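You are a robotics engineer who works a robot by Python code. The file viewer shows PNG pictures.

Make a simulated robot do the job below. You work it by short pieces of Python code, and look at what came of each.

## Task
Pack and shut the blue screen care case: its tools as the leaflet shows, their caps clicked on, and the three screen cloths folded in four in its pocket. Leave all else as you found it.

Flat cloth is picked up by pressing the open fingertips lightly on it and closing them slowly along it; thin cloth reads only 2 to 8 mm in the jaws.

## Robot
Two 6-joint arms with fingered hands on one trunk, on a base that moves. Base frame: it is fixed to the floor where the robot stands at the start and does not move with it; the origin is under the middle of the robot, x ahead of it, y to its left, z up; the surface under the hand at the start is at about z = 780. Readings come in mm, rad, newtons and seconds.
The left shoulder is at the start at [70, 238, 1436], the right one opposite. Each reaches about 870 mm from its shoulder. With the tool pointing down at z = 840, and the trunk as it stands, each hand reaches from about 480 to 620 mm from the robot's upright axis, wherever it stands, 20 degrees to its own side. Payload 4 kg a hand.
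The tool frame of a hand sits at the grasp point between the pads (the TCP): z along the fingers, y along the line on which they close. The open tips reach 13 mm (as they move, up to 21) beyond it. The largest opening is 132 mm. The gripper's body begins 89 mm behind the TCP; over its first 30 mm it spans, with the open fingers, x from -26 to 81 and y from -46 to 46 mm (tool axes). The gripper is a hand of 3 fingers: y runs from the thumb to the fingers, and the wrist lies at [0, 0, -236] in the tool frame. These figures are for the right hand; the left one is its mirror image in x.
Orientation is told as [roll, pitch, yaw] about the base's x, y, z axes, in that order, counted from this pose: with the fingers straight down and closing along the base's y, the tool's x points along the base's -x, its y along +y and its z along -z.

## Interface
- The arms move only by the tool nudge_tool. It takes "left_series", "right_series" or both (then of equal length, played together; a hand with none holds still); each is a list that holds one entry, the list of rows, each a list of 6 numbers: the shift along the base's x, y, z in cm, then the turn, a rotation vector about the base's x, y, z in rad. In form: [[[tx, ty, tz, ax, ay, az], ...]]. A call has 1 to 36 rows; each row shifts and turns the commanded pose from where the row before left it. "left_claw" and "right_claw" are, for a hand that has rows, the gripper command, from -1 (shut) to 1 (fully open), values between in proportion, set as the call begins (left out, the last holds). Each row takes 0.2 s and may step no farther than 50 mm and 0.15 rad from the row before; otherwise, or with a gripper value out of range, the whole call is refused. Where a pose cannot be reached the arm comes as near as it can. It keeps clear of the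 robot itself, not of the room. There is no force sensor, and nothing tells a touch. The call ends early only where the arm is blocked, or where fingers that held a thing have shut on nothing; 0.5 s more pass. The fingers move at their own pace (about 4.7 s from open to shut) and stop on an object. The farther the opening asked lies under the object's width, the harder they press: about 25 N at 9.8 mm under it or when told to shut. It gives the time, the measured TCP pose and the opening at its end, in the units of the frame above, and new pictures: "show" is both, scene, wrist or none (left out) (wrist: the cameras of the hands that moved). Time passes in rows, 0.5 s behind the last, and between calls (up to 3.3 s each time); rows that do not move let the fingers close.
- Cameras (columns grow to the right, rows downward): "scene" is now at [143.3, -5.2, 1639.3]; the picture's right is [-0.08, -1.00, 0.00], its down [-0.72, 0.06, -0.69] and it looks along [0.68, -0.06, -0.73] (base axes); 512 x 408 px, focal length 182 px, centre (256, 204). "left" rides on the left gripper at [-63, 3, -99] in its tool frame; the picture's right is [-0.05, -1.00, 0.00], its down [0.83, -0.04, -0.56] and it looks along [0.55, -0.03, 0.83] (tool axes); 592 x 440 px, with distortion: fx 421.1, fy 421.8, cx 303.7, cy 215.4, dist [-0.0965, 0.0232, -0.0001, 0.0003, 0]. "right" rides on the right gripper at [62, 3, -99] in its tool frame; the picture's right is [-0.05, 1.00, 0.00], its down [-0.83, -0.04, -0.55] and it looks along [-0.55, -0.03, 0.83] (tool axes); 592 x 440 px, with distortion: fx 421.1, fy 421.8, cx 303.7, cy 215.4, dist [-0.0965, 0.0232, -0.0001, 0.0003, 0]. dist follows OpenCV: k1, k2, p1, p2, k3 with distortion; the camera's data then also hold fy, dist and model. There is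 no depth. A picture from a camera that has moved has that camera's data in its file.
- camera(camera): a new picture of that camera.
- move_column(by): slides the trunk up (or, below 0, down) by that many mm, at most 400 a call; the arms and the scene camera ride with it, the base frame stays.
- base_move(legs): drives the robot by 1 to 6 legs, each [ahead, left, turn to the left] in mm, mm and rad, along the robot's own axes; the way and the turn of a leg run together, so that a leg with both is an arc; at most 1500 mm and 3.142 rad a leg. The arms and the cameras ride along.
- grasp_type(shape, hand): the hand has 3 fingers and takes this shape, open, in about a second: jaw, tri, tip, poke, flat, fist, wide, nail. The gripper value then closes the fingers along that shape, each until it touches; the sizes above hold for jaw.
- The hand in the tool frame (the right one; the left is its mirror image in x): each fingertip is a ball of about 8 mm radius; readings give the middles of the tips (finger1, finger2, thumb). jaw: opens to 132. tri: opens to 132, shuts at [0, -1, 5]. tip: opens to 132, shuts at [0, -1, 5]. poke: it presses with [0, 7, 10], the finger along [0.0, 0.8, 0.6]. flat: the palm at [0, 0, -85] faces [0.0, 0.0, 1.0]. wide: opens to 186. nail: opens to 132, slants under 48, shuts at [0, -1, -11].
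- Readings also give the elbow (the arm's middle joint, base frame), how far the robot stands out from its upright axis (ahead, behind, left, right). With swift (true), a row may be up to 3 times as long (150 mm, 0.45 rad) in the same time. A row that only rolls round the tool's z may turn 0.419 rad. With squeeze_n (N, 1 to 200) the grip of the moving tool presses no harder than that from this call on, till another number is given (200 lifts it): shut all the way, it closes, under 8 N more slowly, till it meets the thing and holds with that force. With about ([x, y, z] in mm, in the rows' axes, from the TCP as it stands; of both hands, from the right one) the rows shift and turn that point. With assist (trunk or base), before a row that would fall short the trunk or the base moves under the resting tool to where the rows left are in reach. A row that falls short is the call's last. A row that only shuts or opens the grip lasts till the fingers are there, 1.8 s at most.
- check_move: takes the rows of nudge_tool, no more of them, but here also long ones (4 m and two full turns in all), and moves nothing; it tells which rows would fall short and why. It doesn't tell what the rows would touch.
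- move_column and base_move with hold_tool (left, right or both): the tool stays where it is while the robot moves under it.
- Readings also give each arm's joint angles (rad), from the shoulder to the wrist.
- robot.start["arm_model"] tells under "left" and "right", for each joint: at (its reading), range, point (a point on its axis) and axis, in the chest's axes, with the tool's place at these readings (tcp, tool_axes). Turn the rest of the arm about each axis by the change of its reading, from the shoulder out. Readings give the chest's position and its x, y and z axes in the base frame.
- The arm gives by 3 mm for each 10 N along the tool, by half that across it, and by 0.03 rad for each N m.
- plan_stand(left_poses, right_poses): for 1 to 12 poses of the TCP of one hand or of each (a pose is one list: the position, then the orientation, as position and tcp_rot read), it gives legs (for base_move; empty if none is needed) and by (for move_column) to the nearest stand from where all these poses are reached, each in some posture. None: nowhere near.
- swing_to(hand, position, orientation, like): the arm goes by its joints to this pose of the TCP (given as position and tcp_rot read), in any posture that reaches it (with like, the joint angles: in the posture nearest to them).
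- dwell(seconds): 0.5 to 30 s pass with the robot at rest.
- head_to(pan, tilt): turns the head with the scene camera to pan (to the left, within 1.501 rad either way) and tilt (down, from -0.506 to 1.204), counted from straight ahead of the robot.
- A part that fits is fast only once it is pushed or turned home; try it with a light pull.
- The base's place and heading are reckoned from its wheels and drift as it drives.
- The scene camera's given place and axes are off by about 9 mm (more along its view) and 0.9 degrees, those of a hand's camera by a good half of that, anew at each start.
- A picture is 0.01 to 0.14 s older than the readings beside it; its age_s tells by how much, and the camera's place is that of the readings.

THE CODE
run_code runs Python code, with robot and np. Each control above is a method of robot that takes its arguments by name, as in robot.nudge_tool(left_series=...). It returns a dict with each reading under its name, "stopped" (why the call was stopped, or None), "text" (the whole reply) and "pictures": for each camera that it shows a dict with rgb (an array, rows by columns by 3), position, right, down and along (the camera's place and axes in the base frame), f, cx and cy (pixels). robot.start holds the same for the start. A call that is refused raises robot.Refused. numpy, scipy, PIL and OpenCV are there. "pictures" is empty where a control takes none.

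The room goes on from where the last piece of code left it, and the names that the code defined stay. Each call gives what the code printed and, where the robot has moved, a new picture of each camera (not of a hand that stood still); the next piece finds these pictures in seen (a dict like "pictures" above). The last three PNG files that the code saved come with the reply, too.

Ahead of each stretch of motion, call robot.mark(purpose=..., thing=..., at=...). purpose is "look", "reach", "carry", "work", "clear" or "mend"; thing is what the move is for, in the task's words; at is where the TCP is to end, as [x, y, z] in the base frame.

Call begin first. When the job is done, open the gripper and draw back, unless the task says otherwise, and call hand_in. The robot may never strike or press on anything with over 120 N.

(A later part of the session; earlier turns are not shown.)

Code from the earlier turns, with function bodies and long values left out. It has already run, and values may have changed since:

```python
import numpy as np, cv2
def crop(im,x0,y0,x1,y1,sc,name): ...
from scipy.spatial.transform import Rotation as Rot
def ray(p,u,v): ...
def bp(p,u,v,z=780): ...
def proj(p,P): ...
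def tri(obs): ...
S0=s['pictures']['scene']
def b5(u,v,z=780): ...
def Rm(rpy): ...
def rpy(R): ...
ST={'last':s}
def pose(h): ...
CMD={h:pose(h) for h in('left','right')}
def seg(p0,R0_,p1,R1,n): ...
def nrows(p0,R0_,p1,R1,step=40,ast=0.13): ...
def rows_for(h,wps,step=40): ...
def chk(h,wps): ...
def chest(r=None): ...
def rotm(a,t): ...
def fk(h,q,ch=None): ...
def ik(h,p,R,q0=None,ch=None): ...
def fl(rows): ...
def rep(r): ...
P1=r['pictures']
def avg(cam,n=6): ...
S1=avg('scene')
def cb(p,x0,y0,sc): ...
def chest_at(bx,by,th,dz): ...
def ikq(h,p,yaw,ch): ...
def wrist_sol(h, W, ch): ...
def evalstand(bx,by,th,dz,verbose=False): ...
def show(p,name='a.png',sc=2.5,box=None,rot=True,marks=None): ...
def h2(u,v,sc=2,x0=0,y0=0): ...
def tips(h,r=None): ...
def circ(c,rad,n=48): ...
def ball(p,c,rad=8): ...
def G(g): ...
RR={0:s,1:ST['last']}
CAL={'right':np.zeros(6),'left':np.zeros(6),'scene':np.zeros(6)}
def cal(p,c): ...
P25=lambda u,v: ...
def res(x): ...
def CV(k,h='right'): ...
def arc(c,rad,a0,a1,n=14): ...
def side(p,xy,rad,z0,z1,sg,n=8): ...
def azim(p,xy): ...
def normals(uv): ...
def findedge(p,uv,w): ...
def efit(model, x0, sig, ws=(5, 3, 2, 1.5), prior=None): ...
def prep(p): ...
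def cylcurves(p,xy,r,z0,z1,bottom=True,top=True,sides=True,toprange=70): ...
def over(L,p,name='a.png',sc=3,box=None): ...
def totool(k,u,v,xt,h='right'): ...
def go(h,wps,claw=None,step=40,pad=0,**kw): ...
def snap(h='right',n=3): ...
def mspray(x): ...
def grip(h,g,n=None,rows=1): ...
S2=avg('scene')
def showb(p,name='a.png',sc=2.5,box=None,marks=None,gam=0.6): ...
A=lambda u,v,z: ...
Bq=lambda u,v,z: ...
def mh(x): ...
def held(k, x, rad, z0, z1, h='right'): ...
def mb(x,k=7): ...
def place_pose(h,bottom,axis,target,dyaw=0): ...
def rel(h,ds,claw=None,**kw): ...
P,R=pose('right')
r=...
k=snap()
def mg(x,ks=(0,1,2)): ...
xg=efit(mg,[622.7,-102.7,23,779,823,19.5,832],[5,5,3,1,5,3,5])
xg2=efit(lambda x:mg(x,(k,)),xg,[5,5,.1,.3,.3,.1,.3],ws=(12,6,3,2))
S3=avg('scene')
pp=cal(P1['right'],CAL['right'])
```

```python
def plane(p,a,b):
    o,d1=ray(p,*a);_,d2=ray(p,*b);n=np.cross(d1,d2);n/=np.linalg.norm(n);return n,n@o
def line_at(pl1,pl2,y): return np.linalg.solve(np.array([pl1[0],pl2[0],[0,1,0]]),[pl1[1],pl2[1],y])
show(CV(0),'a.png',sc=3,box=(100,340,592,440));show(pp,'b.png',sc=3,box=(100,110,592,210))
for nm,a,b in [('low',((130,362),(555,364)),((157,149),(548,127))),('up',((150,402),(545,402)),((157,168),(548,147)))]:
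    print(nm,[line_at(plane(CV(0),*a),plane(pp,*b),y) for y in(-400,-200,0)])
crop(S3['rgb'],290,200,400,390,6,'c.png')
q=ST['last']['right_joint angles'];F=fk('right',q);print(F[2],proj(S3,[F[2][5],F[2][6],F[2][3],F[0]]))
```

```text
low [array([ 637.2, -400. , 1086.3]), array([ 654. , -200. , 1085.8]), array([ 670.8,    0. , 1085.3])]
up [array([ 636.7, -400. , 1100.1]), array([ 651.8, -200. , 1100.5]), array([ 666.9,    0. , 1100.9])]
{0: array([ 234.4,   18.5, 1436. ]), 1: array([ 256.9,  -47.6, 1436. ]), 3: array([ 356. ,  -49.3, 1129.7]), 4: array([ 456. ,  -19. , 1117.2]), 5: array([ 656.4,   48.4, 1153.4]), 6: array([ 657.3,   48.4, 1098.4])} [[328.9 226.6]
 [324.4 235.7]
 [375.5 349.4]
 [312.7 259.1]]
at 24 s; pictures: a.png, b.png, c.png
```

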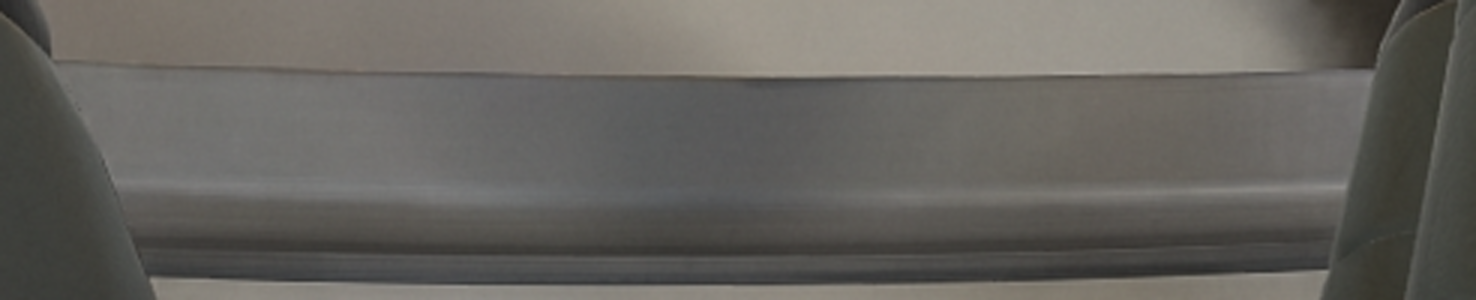

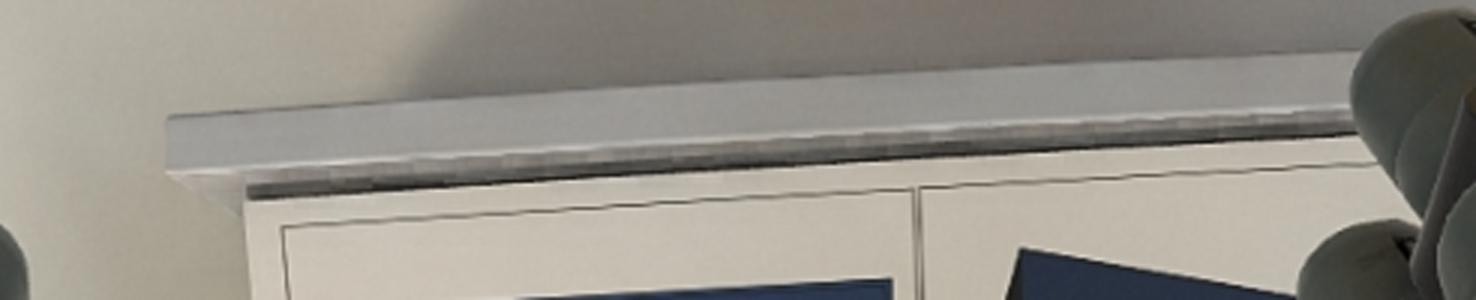

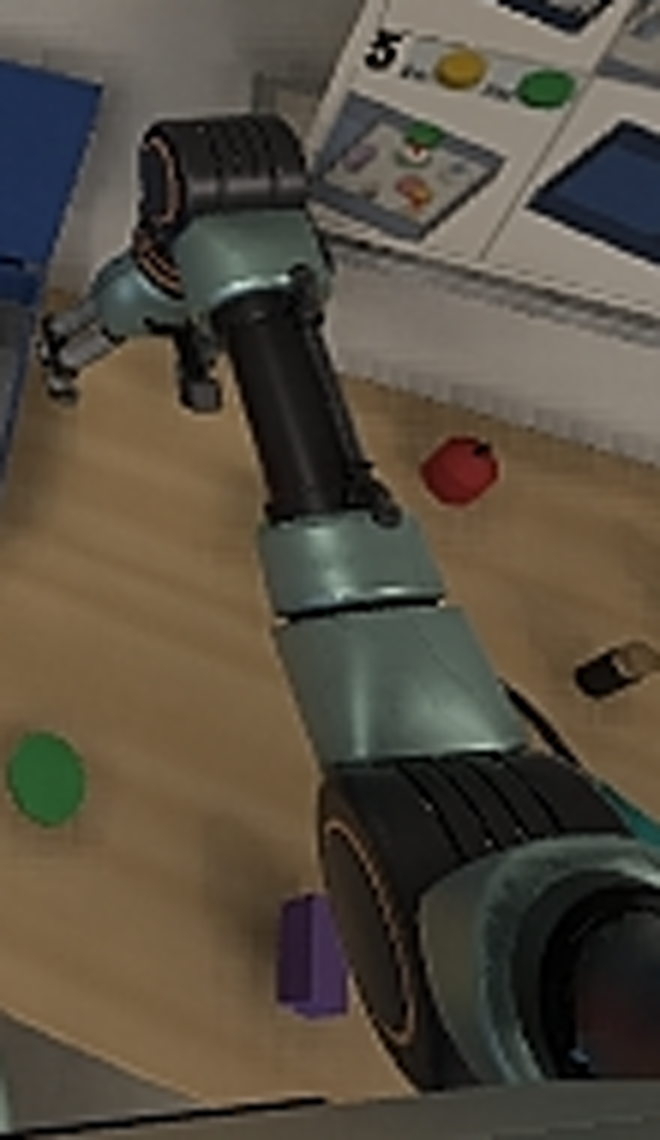

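```python
YC=-0.081;EU=np.array([np.cos(YC),np.sin(YC),0]);EV=np.array([-np.sin(YC),np.cos(YC),0])
def uvz(P): P=np.atleast_2d(P);return np.stack([P@EU,P@EV,P[:,2]],1)
def dbox(Q,lo,hi):
    d=np.maximum(np.array(lo)-Q,Q-np.array(hi));return np.linalg.norm(np.maximum(d,0),axis=1)+np.minimum(d.max(1),0)
CO=uvz([559.7,124.2,779])[0];print(CO,uvz([[669,0,0],[671,22,0],[726,590,0],[790,0,0]]))
OB={'lid':True}
def obst(P):
    Q=uvz(P);D={}
    D['ledge']=dbox(Q,[665,-385,1083],[800,80,1103])
    uu=np.clip(675+(Q[:,2]-1100)*(110/275),675,790)
    D['leaflet']=dbox(np.c_[(Q[:,0]-uu)*0.93,Q[:,1],Q[:,2]],[0,-370,1100],[200,65,1380])
    D['ledge2']=dbox(Q,[665,640,1075],[800,1150,1380])
    D['wall']=790-Q[:,0]
    if OB['lid']:
        uu=CO[0]+207+(Q[:,2]-864)*0.1
        D['lid']=dbox(np.c_[Q[:,0]-uu,Q[:,1],Q[:,2]],[0,CO[1],862],[6,CO[1]+390,1085])
    D['case']=dbox(Q,[CO[0],CO[1],779],[CO[0]+205,CO[1]+390,858 if OB['lid'] else 866])
    D['table']=Q[:,2]-779
    return D
def body(h,P,R,E,gap):
    sx=1 if h=='right' else -1
    L=[([0,0,-236],58),([0,0,-185],42),([0,0,-150],42),([0,18,-115],32),([0,-18,-115],32),([62*sx,3,-108],22),([12,55,-50],12),([-12,55,-50],12),([0,-55,-50],12)]
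    C=[P+R@np.array(c,float) for c,_ in L];rad=[q for _,q in L];W=C[0]
    for t in(.2,.4,.6,.8,1): C.append(W+(E-W)*t);rad.append(45 if t<.7 else 65)
    return np.array(C),np.array(rad)
def clear(h,wps,step=40,start=None,q0=None,ch=None,verbose=True):
    CMD[h]=start or pose(h);rows,_=rows_for(h,wps,step);p,R=CMD[h];q=np.array(q0 if q0 is not None else ST['last'][h+'_joint angles']);best={};worst=0
    for i,row in enumerate(rows):
        p=p+np.array(row[:3])*10;R=Rot.from_rotvec(row[3:]).as_matrix()@R
        q,e=ik(h,p,R,q,ch);worst=max(worst,e);Cc,rad=body(h,p,R,fk(h,q,ch)[2][3],0)
        for n,d in obst(Cc).items():
            d=d-rad
            if n not in best or d.min()<best[n][0]:best[n]=(round(float(d.min())),i,int(d.argmin()))
    out={n:v for n,v in best.items() if v[0]<30}
    if verbose: print('rows',len(rows),'ikerr',round(worst,1),'q',np.round(q,2).tolist(),'near',out)
    return worst,out
w=[([630,55,915],[0,-0.12,0.3],30),([592,20,912],[0,-0.28,0.2],40),([595,-100,885],[0,-0.3,0.1],40)]
clear('right',w+[([623.5,-103,823],None)]);CMD['right']=pose('right');print(chk('right',w))
```

```text
[547.8 169.1 779. ] [[666.8  54.1   0. ]
 [667.   76.2   0. ]
 [675.9 646.8   0. ]
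 [787.4  63.9   0. ]]
rows 10 ikerr 0.0 q [-0.24, 0.46, 0.0, 1.57, 0.38, -1.04, -1.31] near {'ledge': (0, 0, 1), 'leaflet': (14, 0, 1)}
every row is in reach
right fingertips at the last pose, as now bent (base frame): [[581.0, -57.0, 876.0], [604.0, -54.0, 884.0], [601.0, -144.0, 880.0]]
at 24 s; pictures: scene
```

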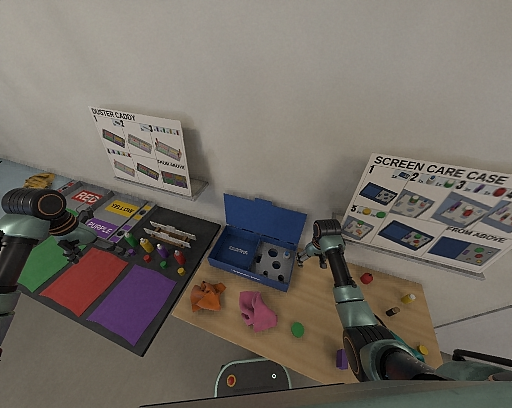

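```python
robot.mark(purpose='mend',thing='green jar',at=[595,-100,885])
r=go('right',w)
k=snap();print(k)
xg2=efit(lambda x:mg(x,(k,)),xg,[5,5,.1,.3,.3,.1,.3],ws=(12,6,3,2));print(xg2)
over(mg(xg2,(k,)),CV(k),sc=4,box=(170,0,490,230))
```

```text
left [405.6, 730.2, 1116.8] [-0.002, 0.002, 0.328] gap 131.8 | right [596.0, -99.7, 885.0] [0.005, -0.295, 0.105] gap 72.0 | t 26.0 stopped None
12
rms 1.03
[ 625.4 -100.8   23.7  780.2  825.    20.3  832.5]
at 26 s; pictures: scene, right, a.png
```

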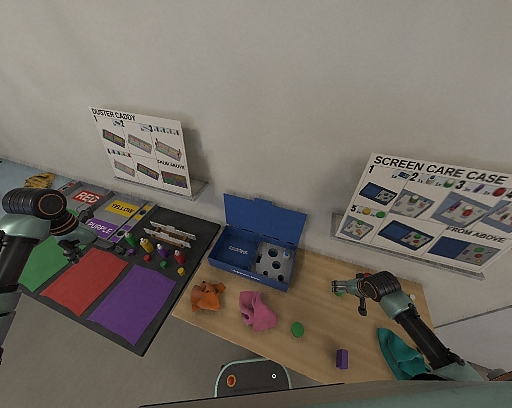

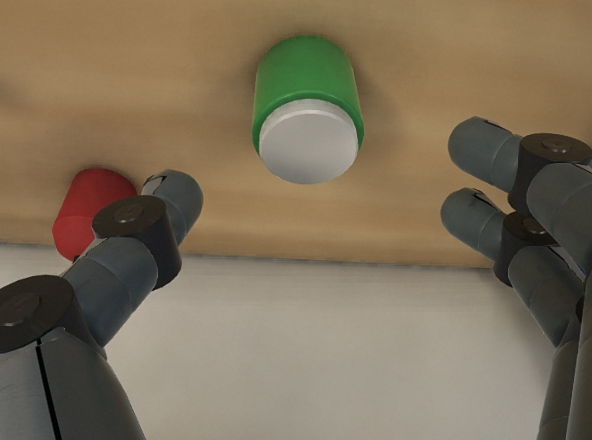

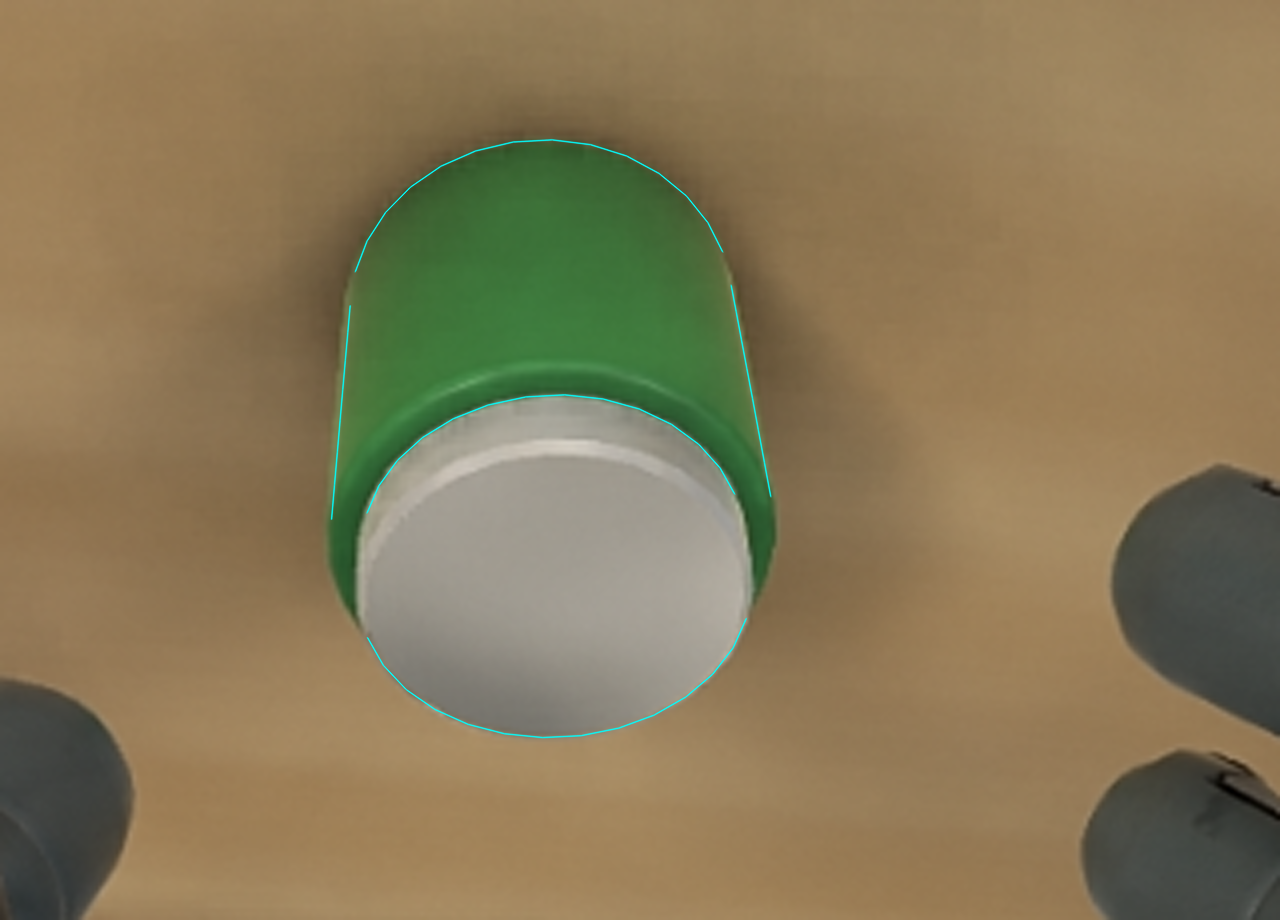

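```python
def tcp_for(c,R,off=(0,0.7,4.6)): return np.array(c,float)-R@np.array(off)
Rg=Rm([0,-0.3,0.1]);pg=tcp_for([625.4,-100.8,818],Rg)
robot.mark(purpose='reach',thing='green jar',at=pg.tolist())
r=go('right',[(pg+[-6,-1,22],Rg,25),(pg,None,12)],claw=G(62))
r=grip('right',-1,12)
k=snap();print(k)
robot.mark(purpose='carry',thing='green jar',at=[721,218,826])
w=[(pg+[-2,0,14],Rg,14),([610,-60,890],[0,-0.3,0.15],40),([625,60,925],[0,-0.3,0.22],45),([690,195,915],[0,-0.3,0.27],45),([719,217.5,880],[0,-0.3,0.27],25)]
clear('right',w+[([720,218,826],None)])
show(CV(k),sc=2)
```

```text
left [405.3, 730.1, 1116.9] [-0.002, 0.002, 0.328] gap 131.8 | right [623.9, -102.0, 821.7] [-0.002, -0.302, 0.098] gap 61.8 | t 27.1 stopped None
left [405.3, 730.0, 1117.0] [-0.002, 0.002, 0.328] gap 131.8 | right [623.7, -101.5, 822.1] [-0.002, -0.302, 0.098] gap 41.3 | t 28.8 stopped None
[[11.7, 29.6, 5.4], [-11.7, 27.4, 4.9], [0.1, -28.9, 4.6]]
13
rows 16 ikerr 0.0 q [0.44, -0.19, 0.0, 0.84, -0.25, -1.0, -1.35] near {'case': (0, 15, 6)}
at 29 s; pictures: scene, right, a.png
```

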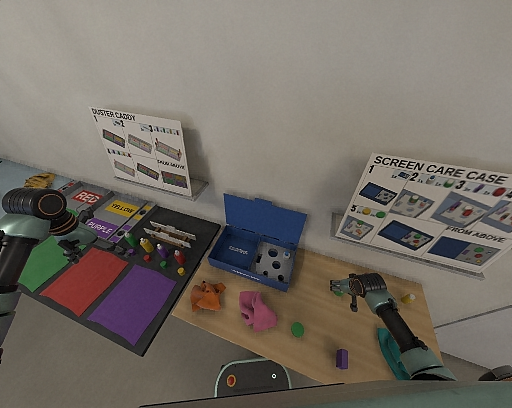

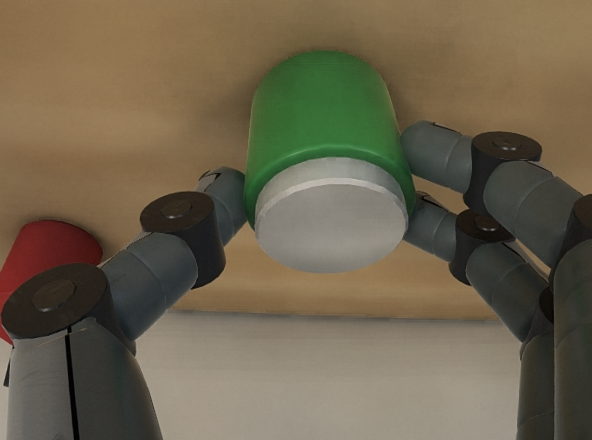

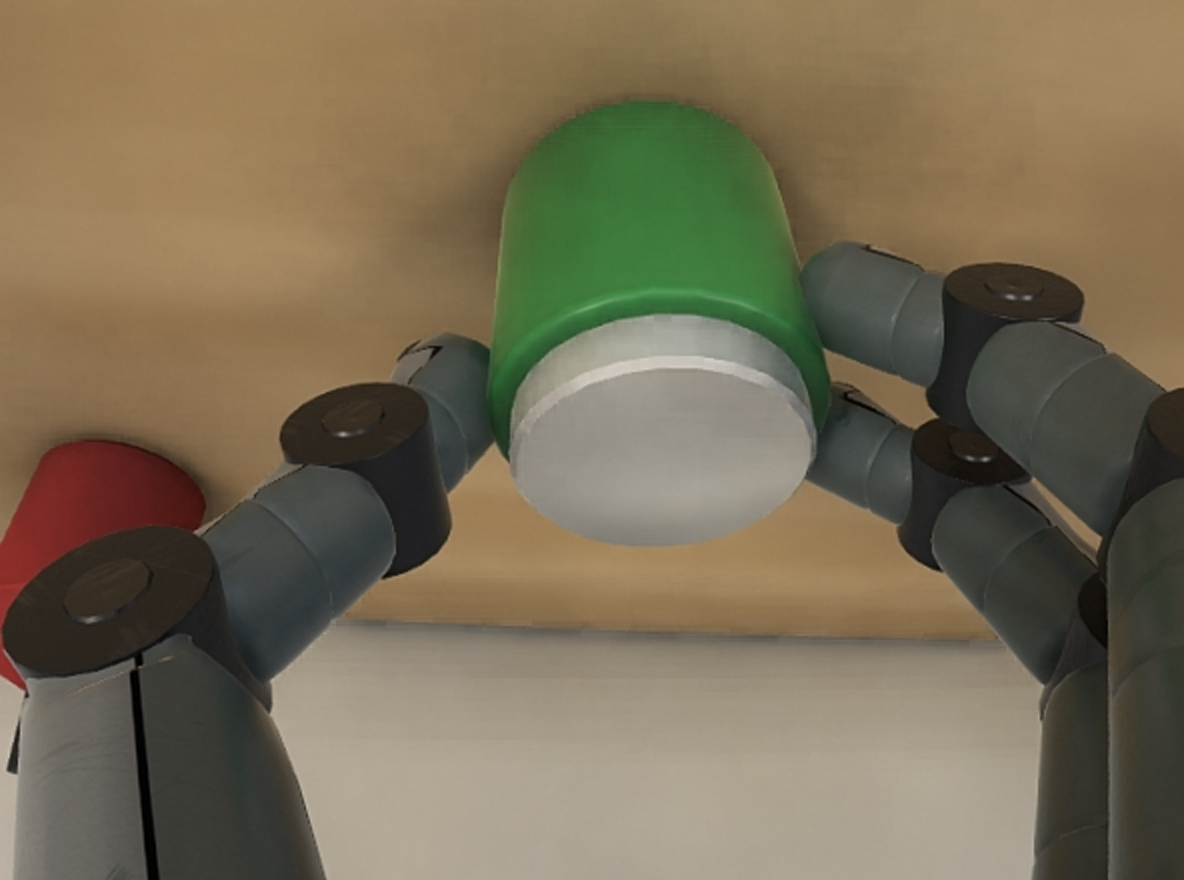

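```python
def heldR(k,x,Rn,h='right'):
    # x[:3] object origin (bottom centre) in tool frame, x[3:5] small tilt; Rn nominal object axes in tool frame
    p=CV(k,h);P=np.array(RR[k][h+'_position']);R=Rm(RR[k][h+'_tcp_rot'])
    Ro=R@Rn@Rot.from_rotvec([x[3],x[4],x[5] if len(x)>5 else 0]).as_matrix();O=P+R@np.array(x[:3])
    q=dict(p);q['position']=Ro.T@(p['position']-O)
    for a in('right','down','along'):q[a]=Ro.T@p[a]
    return q,O,Ro
Pg,Rg=pose('right');Rn=Rg.T;x0g=np.r_[Rg.T@(np.array([625.4,-100.8,780])-Pg),0,0]
r=go('right',w);k=snap();print(k,r['right_fingertips'])
def mgj(x,k):
    q,O,Ro=heldR(k,x,Rn);a=azim(q,[0,0])
    return [(q,arc([0,0,0],23.7,a+110,a+250)),(q,side(q,[0,0],23.9,2,28,-1)),(q,side(q,[0,0],23.9,2,25,1)),(q,arc([0,0,45],20.3,a+110,a+250)),(q,arc([0,0,52.5],20.3,a-75,a+75))]
xj=efit(lambda x:mgj(x,k),x0g,[2,2,.5,.04,.04])
q,O,Ro=heldR(k,xj,Rn);print(xj-x0g,'bottom',O,'axis',np.degrees(Ro[:2,2]))
def mhole(x,k,a0=110,a1=250,c0=None):
    p=CV(k);a=azim(p,x[:2]);return [(p,arc([x[0],x[1],811.5],x[2],a+a0,a+a1,24))]
xo=efit(lambda x:mhole(x,k),[721.6,218.3,25],[4,4,.5]);print('hole',xo)
showb(CV(k),sc=4,box=(180,0,480,290),marks=[circ([*xo[:2],811.5],xo[2])]+[O+c@Ro.T for q_,c in mgj(xj,k)],gam=0.7)
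```

```text
left [404.7, 730.4, 1116.8] [-0.002, 0.002, 0.328] gap 131.8 | right [674.8, 161.9, 914.6] [-0.011, -0.298, 0.258] gap 41.0 | t 31.6 stopped stopped in row 12 (right hand): the arm was blocked; the commanded pose is now the measured one
14 [[11.7, 29.6, 5.4], [-11.7, 27.4, 4.9], [0.1, -28.9, 4.6]]
rms 0.64
[-1.  -0.  -0.5 -0.  -0. ] bottom [677.1 162.6 873.2] axis [-1.6  0.8]
rms 0.18
hole [722.4 218.8  25. ]
at 32 s; pictures: scene, right, a.png
```

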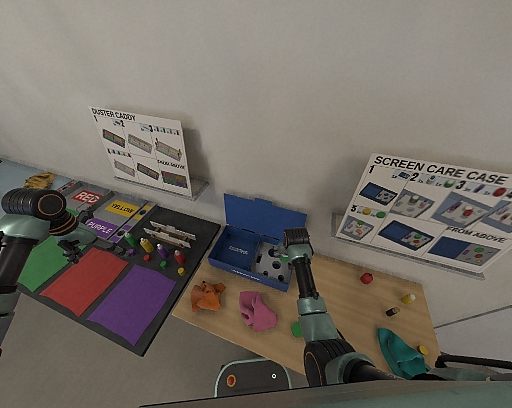

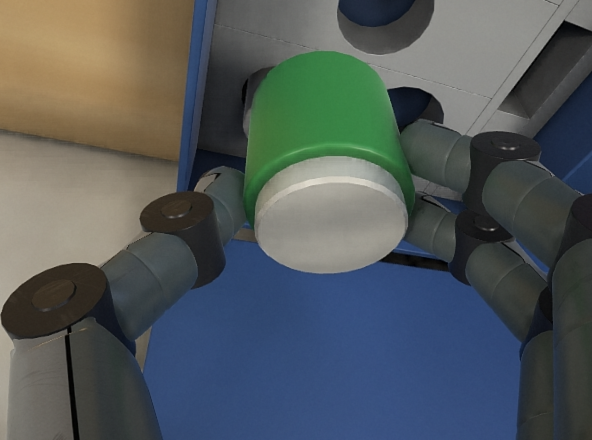

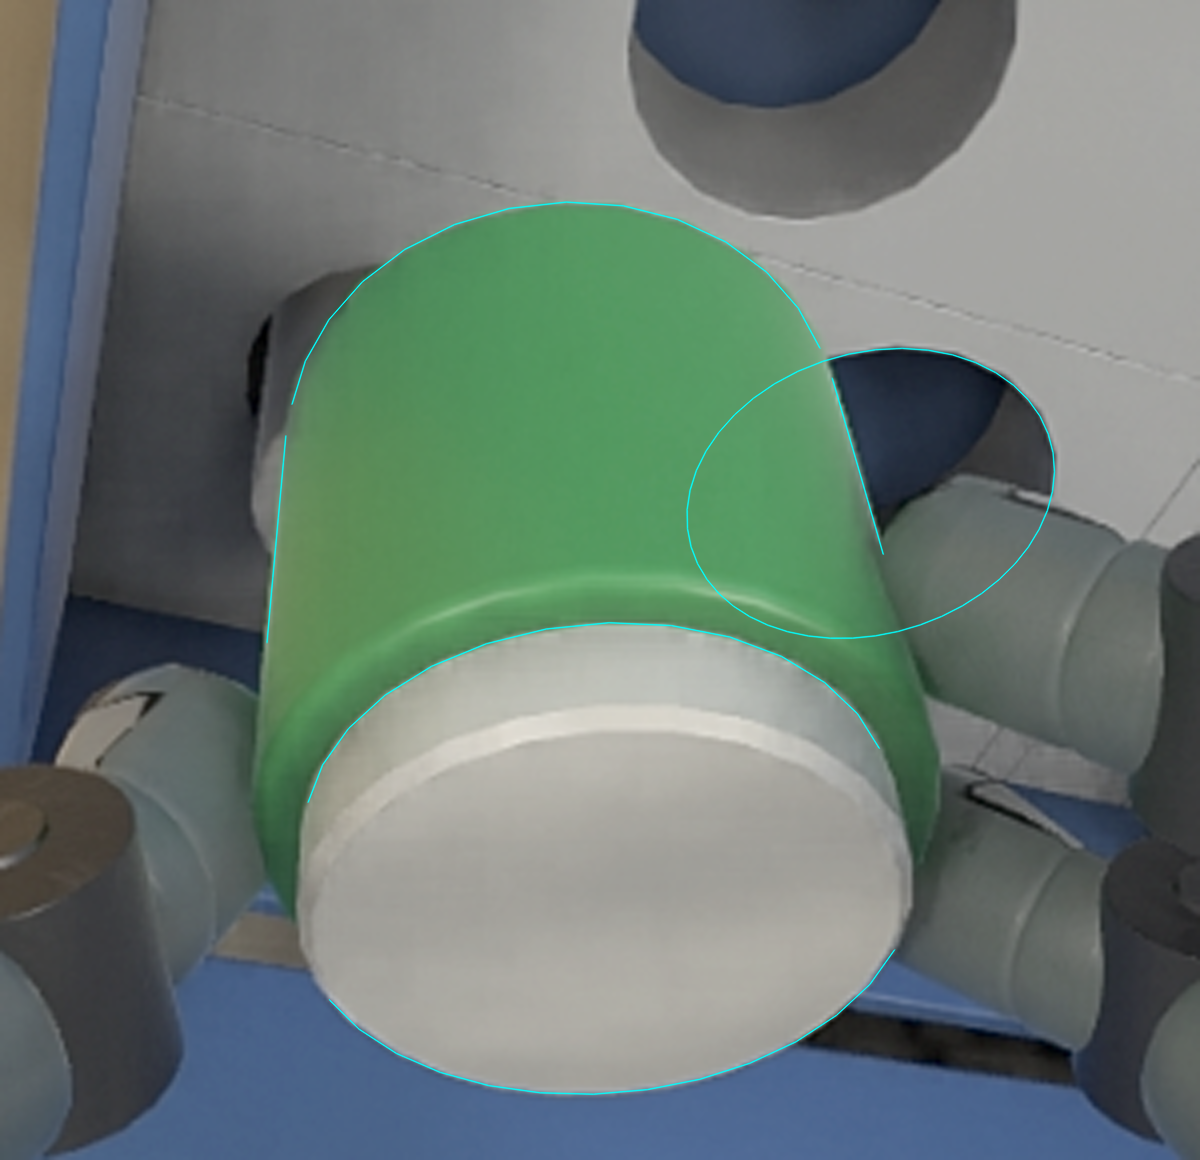

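```python
print(r['text'])
CMD['right']=pose('right')
print(chk('right',[([690,195,915],[0,-0.3,0.27])]))
print(chk('right',[([719,217.5,880],[0,-0.3,0.27])]))
print(chk('right',[([719,217.5,900],[0,-0.3,0.7]),([720,218,826],None)]))
for yw in(0.27,0.5,0.7,0.9):
  for z in (900,826):
    q,e=ik('right',np.array([720,218,z]),Rm([0,-0.3,yw]));print(yw,z,np.round(q,2).tolist(),fk('right',q)[2][3])
```

```text
clock: 31.6
left_position: [404.7, 730.4, 1116.8]
left_tcp_rot: [-0.002, 0.002, 0.328]
left_finger_gap: 131.8
left_shape: jaw
left_fingertips: [[-11.8, 74.6, 5.1], [11.8, 73.7, 5.3], [-0.2, -75.2, 4.0]]
left_joint angles: [0.305, 0.827, 0.0, 1.772, 0.888, -2.007, 1.733]
left_elbow: [117.0, 658.0, 1238.0]
right_position: [674.8, 161.9, 914.6]
right_tcp_rot: [-0.011, -0.298, 0.258]
right_finger_gap: 41.0
right_shape: jaw
right_fingertips: [[11.7, 29.6, 5.4], [-11.7, 27.4, 4.9], [0.1, -28.9, 4.6]]
right_joint angles: [0.141, -0.195, 0.0, 1.562, -0.227, -1.405, -1.497]
right_elbow: [307.0, 37.0, 1129.0]
right hand out of reach, approached as far as the arm can: row 11 (row 11: the arm would meet the robot's body; short by 32.0 mm and 0.017 rad)
right joints allow a turn about the tool's z of: [4.363, -1.396]
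trunk travel left (down, up): [-882.0, 58.0]
robot x, y, heading: [111.5, 155.9, 0.33]
stands out: [560.0, 260.0, 550.0, 300.0]
chest position: [117.0, 158.4, 1435.7]
chest axes: [[0.9465, 0.3226, -0.0021], [-0.3226, 0.9465, -0.0008], [0.0018, 0.0014, 1.0]]
head pan, tilt: [-0.086, 0.812]
stopped in row 12 (right hand): the arm was blocked; the commanded pose is now the measured one
right hand would fall short: row 1 (row 1: the arm would meet the robot's body; short by 33.0 mm and 0.017 rad; no clear posture reaches the last pose from here; it does with the base 71.0 mm ahead and 71.0 to the left; it does with the tool turned by [-0.07, 0.244, 0.0] rad about the base axes; with assist the robot looks for a place from which the rows are in reach)
right fingertips at the last pose, as now bent (base frame): [[673.0, 221.0, 907.0], [695.0, 226.0, 914.0], [699.0, 168.0, 911.0]]
right hand would fall short: row 1 (row 1: the arm would meet the robot's body; short by 72.0 mm and 0.017 rad; the last pose is in reach with the trunk moved by 50.0 mm; with assist the robot looks for a place from which the rows are in reach)
right fingertips at the last pose, as now bent (base frame): [[702.0, 243.0, 872.0], [724.0, 248.0, 879.0], [728.0, 190.0, 876.0]]
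every row is in reach
right fingertips at the last pose, as now bent (base frame): [[694.0, 234.0, 818.0], [712.0, 248.0, 825.0], [740.0, 197.0, 822.0]]
0.27 900 [0.37, -0.23, 0.0, 1.19, -0.26, -1.27, -1.42] [ 366.4   67.1 1155.8]
0.27 826 [0.44, -0.19, 0.0, 0.85, -0.25, -1.01, -1.35] [ 389.8   63.  1164.5]
0.5 900 [0.37, -0.19, 0.0, 1.2, -0.15, -1.28, -1.68] [ 369.9   57.2 1153.4]
0.5 826 [0.43, -0.16, 0.0, 0.87, -0.13, -1.01, -1.64] [ 391.7   54.3 1162. ]
0.7 900 [0.38, -0.16, 0.0, 1.2, -0.06, -1.29, -1.9] [ 376.2   49.3 1153.1]
0.7 826 [0.44, -0.14, 0.0, 0.86, -0.04, -1.02, -1.89] [ 397.4   47.8 1162.6]
0.9 900 [0.4, -0.14, 0.0, 1.17, 0.03, -1.31, -2.11] [ 385.1   42.6 1154.8]
0.9 826 [0.47, -0.11, 0.0, 0.82, 0.06, -1.04, -2.13] [ 406.6   42.8 1165.8]
at 32 s; pictures: scene
```

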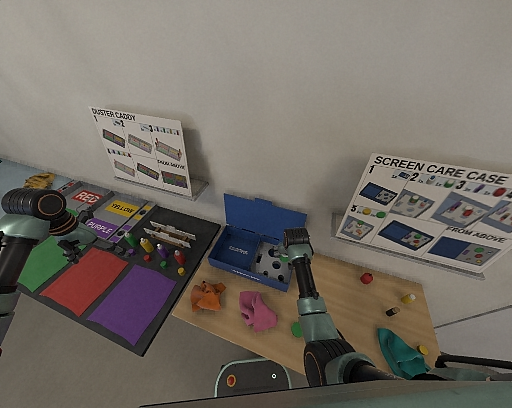

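```python
def chk(h,wps,step=40):
    CMD[h]=pose(h);rows,_=rows_for(h,wps,step)
    return robot.check_move(**{h+'_series':fl(rows)})['text'].split('\n')[0]
def sgo(h,wps,then=(),step=40,minclear=8,ignore=(),**kw):
    t=chk(h,list(wps)+list(then),step);e,near=clear(h,list(wps)+list(then),step)
    bad={n:v for n,v in near.items() if v[0]<minclear and n not in ignore}
    if 'every row is in reach' not in t or bad: raise RuntimeError('NOT MOVED: '+t+str(bad))
    return go(h,wps,step=step,**kw)
q,O,Ro=heldR(14,xj,Rn)
pt,Rt=place_pose('right',O,Ro[:,2],[722.4,218.8,818],dyaw=0.38)
print(pt,rpy(Rt)*57.3)
r=sgo('right',[(pt+[-12,-14,48],Rt,22),(pt+[0,0,22],None,20),(pt,None,11)],then=[(pt-[0,0,32],None)],ignore=('case',))
k=snap();print(k,r['right_fingertips'])
xj=efit(lambda x:mgj(x,k),xj,[1,1,.3,.02,.02],ws=(3,2,1.5))
q,O,Ro=heldR(k,xj,Rn);print('bottom',O,'axis',np.degrees(Ro[:2,2]))
xo=efit(lambda x:mhole(x,k,125,235),[722.4,218.8,25.1],[4,4,.2],ws=(3,2,1.5));print('hole',xo)
showb(CV(k),sc=5,box=(210,20,450,220),marks=[circ([*xo[:2],811.5],xo[2])]+[O+c@Ro.T for q_,c in mgj(xj,k)],gam=0.7)
```

```text
[721.9 217.1 859.4] [  0.6 -15.7  36.2]
rows 8 ikerr 0.0 q [0.47, -0.14, 0.0, 0.83, -0.05, -1.04, -1.81] near {'lid': (16, 7, 8), 'case': (3, 7, 6)}
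left [405.1, 730.6, 1116.8] [-0.002, 0.002, 0.328] gap 131.8 | right [722.3, 217.6, 859.8] [0.019, -0.274, 0.628] gap 41.0 | t 33.4 stopped None
15 [[11.7, 29.6, 5.4], [-11.7, 27.4, 4.9], [0.1, -28.9, 4.6]]
rms 0.59
bottom [723.  219.3 818.4] axis [ 0.2 -0.1]
rms 0.41
hole [722.8 219.3  25.1]
at 33 s; pictures: scene, right, a.png
```

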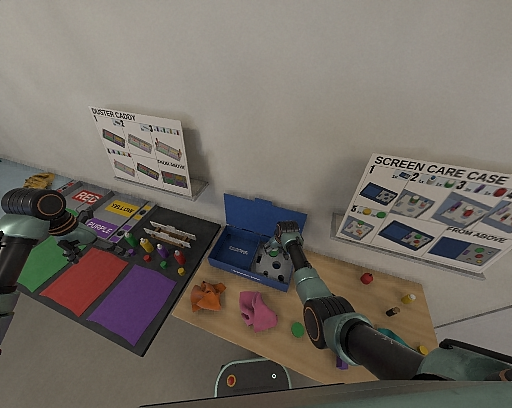

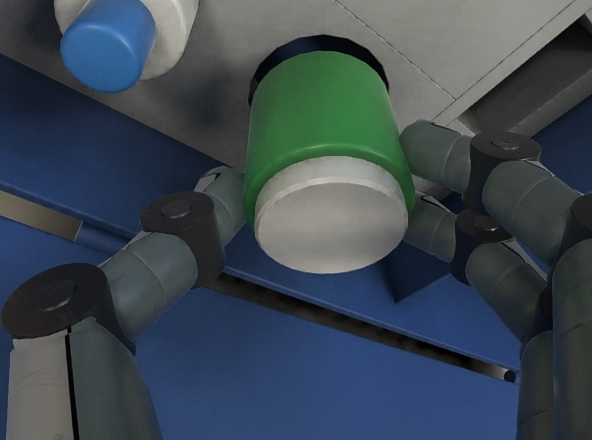

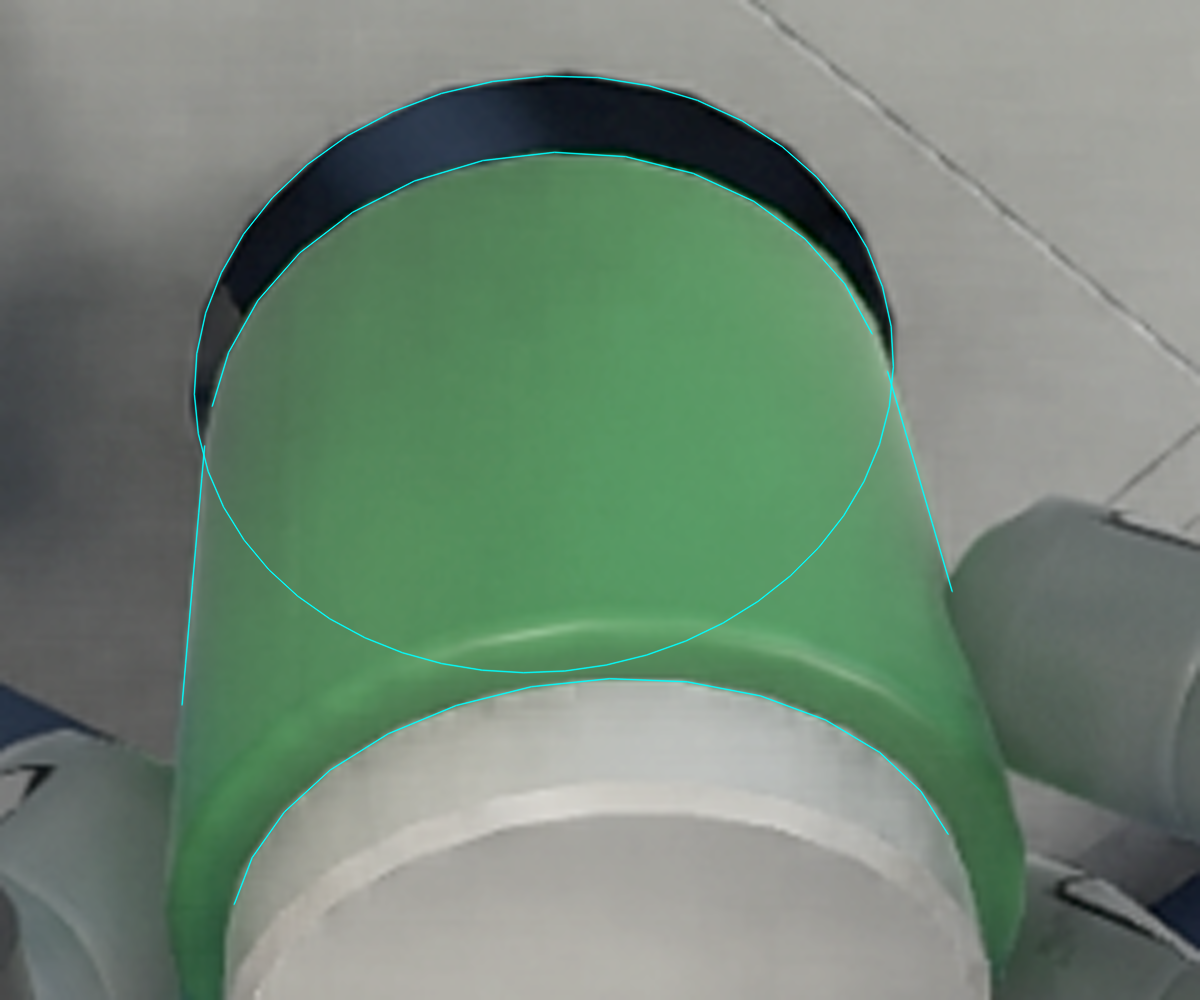

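```python
r=rel('right',[[-0.1,0,-4],[0,0,-5],[0,0,-7],[0,0,-9],[0,0,-5.5]])
k=snap();q,O,Ro=heldR(k,xj,Rn)
showb(CV(k),sc=2.5,marks=[circ([*xo[:2],811.5],xo[2])]+[O+c@Ro.T for q_,c in mgj(xj,k)],gam=0.7)
x2=efit(lambda x:mgj(x,k)[3:],xj,[2,2,2,.001,.001],ws=(3,2));print(x2-xj)
if np.abs(x2-xj)[:3].max()<1.5:
    robot.mark(purpose='clear',thing='green jar',at=[715,210,890])
    r=grip('right',G(54));k=snap()
```

```text
left [405.0, 730.8, 1116.8] [-0.002, 0.002, 0.328] gap 131.8 | right [721.9, 218.5, 830.1] [0.019, -0.274, 0.628] gap 41.0 | t 34.9 stopped None
rms 0.4
[0.  0.1 0.2 0.  0. ]
left [404.9, 730.7, 1116.8] [-0.003, 0.002, 0.328] gap 131.8 | right [722.0, 217.9, 829.6] [0.019, -0.272, 0.628] gap 54.7 | t 36.4 stopped None
[[12.0, 37.3, 4.6], [-12.0, 34.9, 5.2], [0.2, -36.7, 3.3]]
at 36 s; pictures: scene, right, a.png
```

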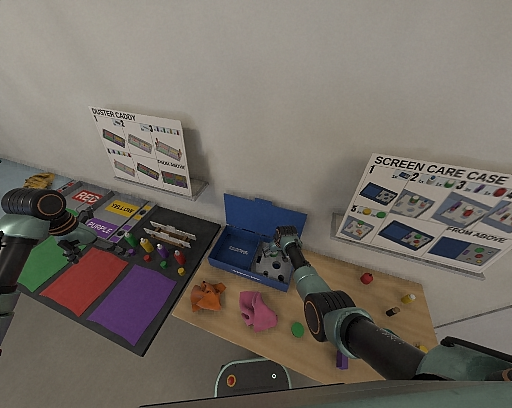

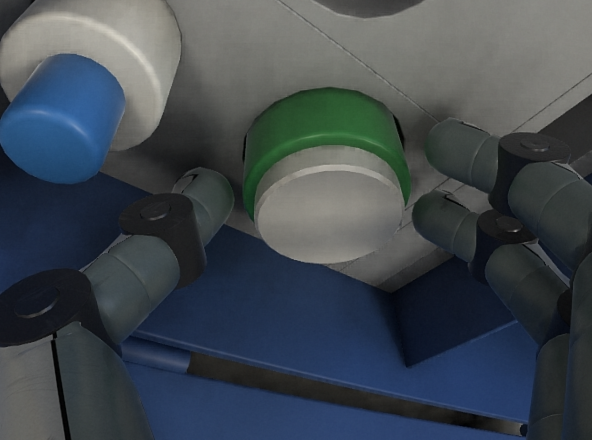

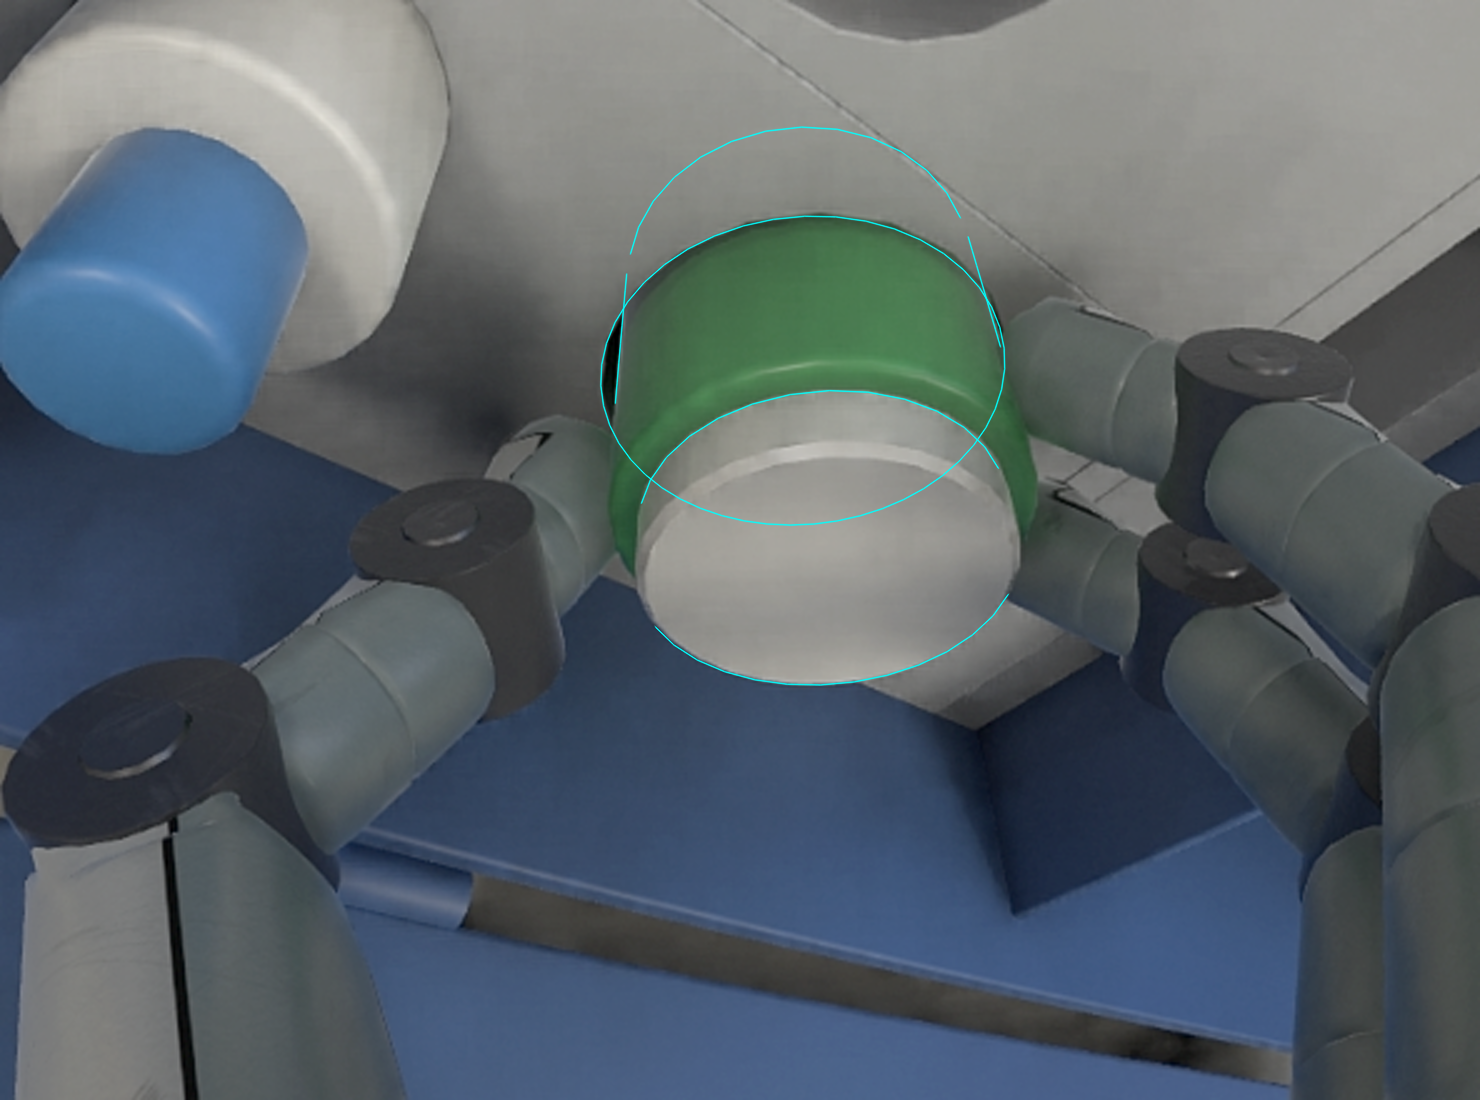

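```python
print(k)
showb(CV(14),'a.png',sc=7,box=(440,0,592,160),gam=0.6)
showb(CV(7),'b.png',sc=7,box=(460,20,592,200),gam=0.6)
p=CV(16)
print('div foam',bp(p,*P25(978,730),811.5))
c=bp(p,*P25(978,730),811.5)
for z in(835,840,845,850): print(z,bp(p,*P25(1015,913),z))
p=CV(1)
for n,(u,v,z) in dict(TFR=(1308,50,837.4),TFL=(1403,48,837.4),TBR=(1268,296,837.4),TBL=(1353,292,837.4),BFR=(1199,10,779),BBR=(1173,213,779)).items(): print(n,bp(p,*P25(u,v),z))
```

```text
17
div foam [774.5 295.6 811.5]
835 [796.6 320.6 835. ]
840 [787.1 310.2 840. ]
845 [777.7 299.8 845. ]
850 [768.2 289.4 850. ]
TFR [351.6 -99.7 837.4]
TFL [353.4 -81.  837.4]
TBR [ 400.8 -103.1  837.4]
TBL [402.3 -84.4 837.4]
BFR [351.6 -99.6 779. ]
BBR [ 400.2 -104.   779. ]
at 36 s; pictures: a.png, b.png
```

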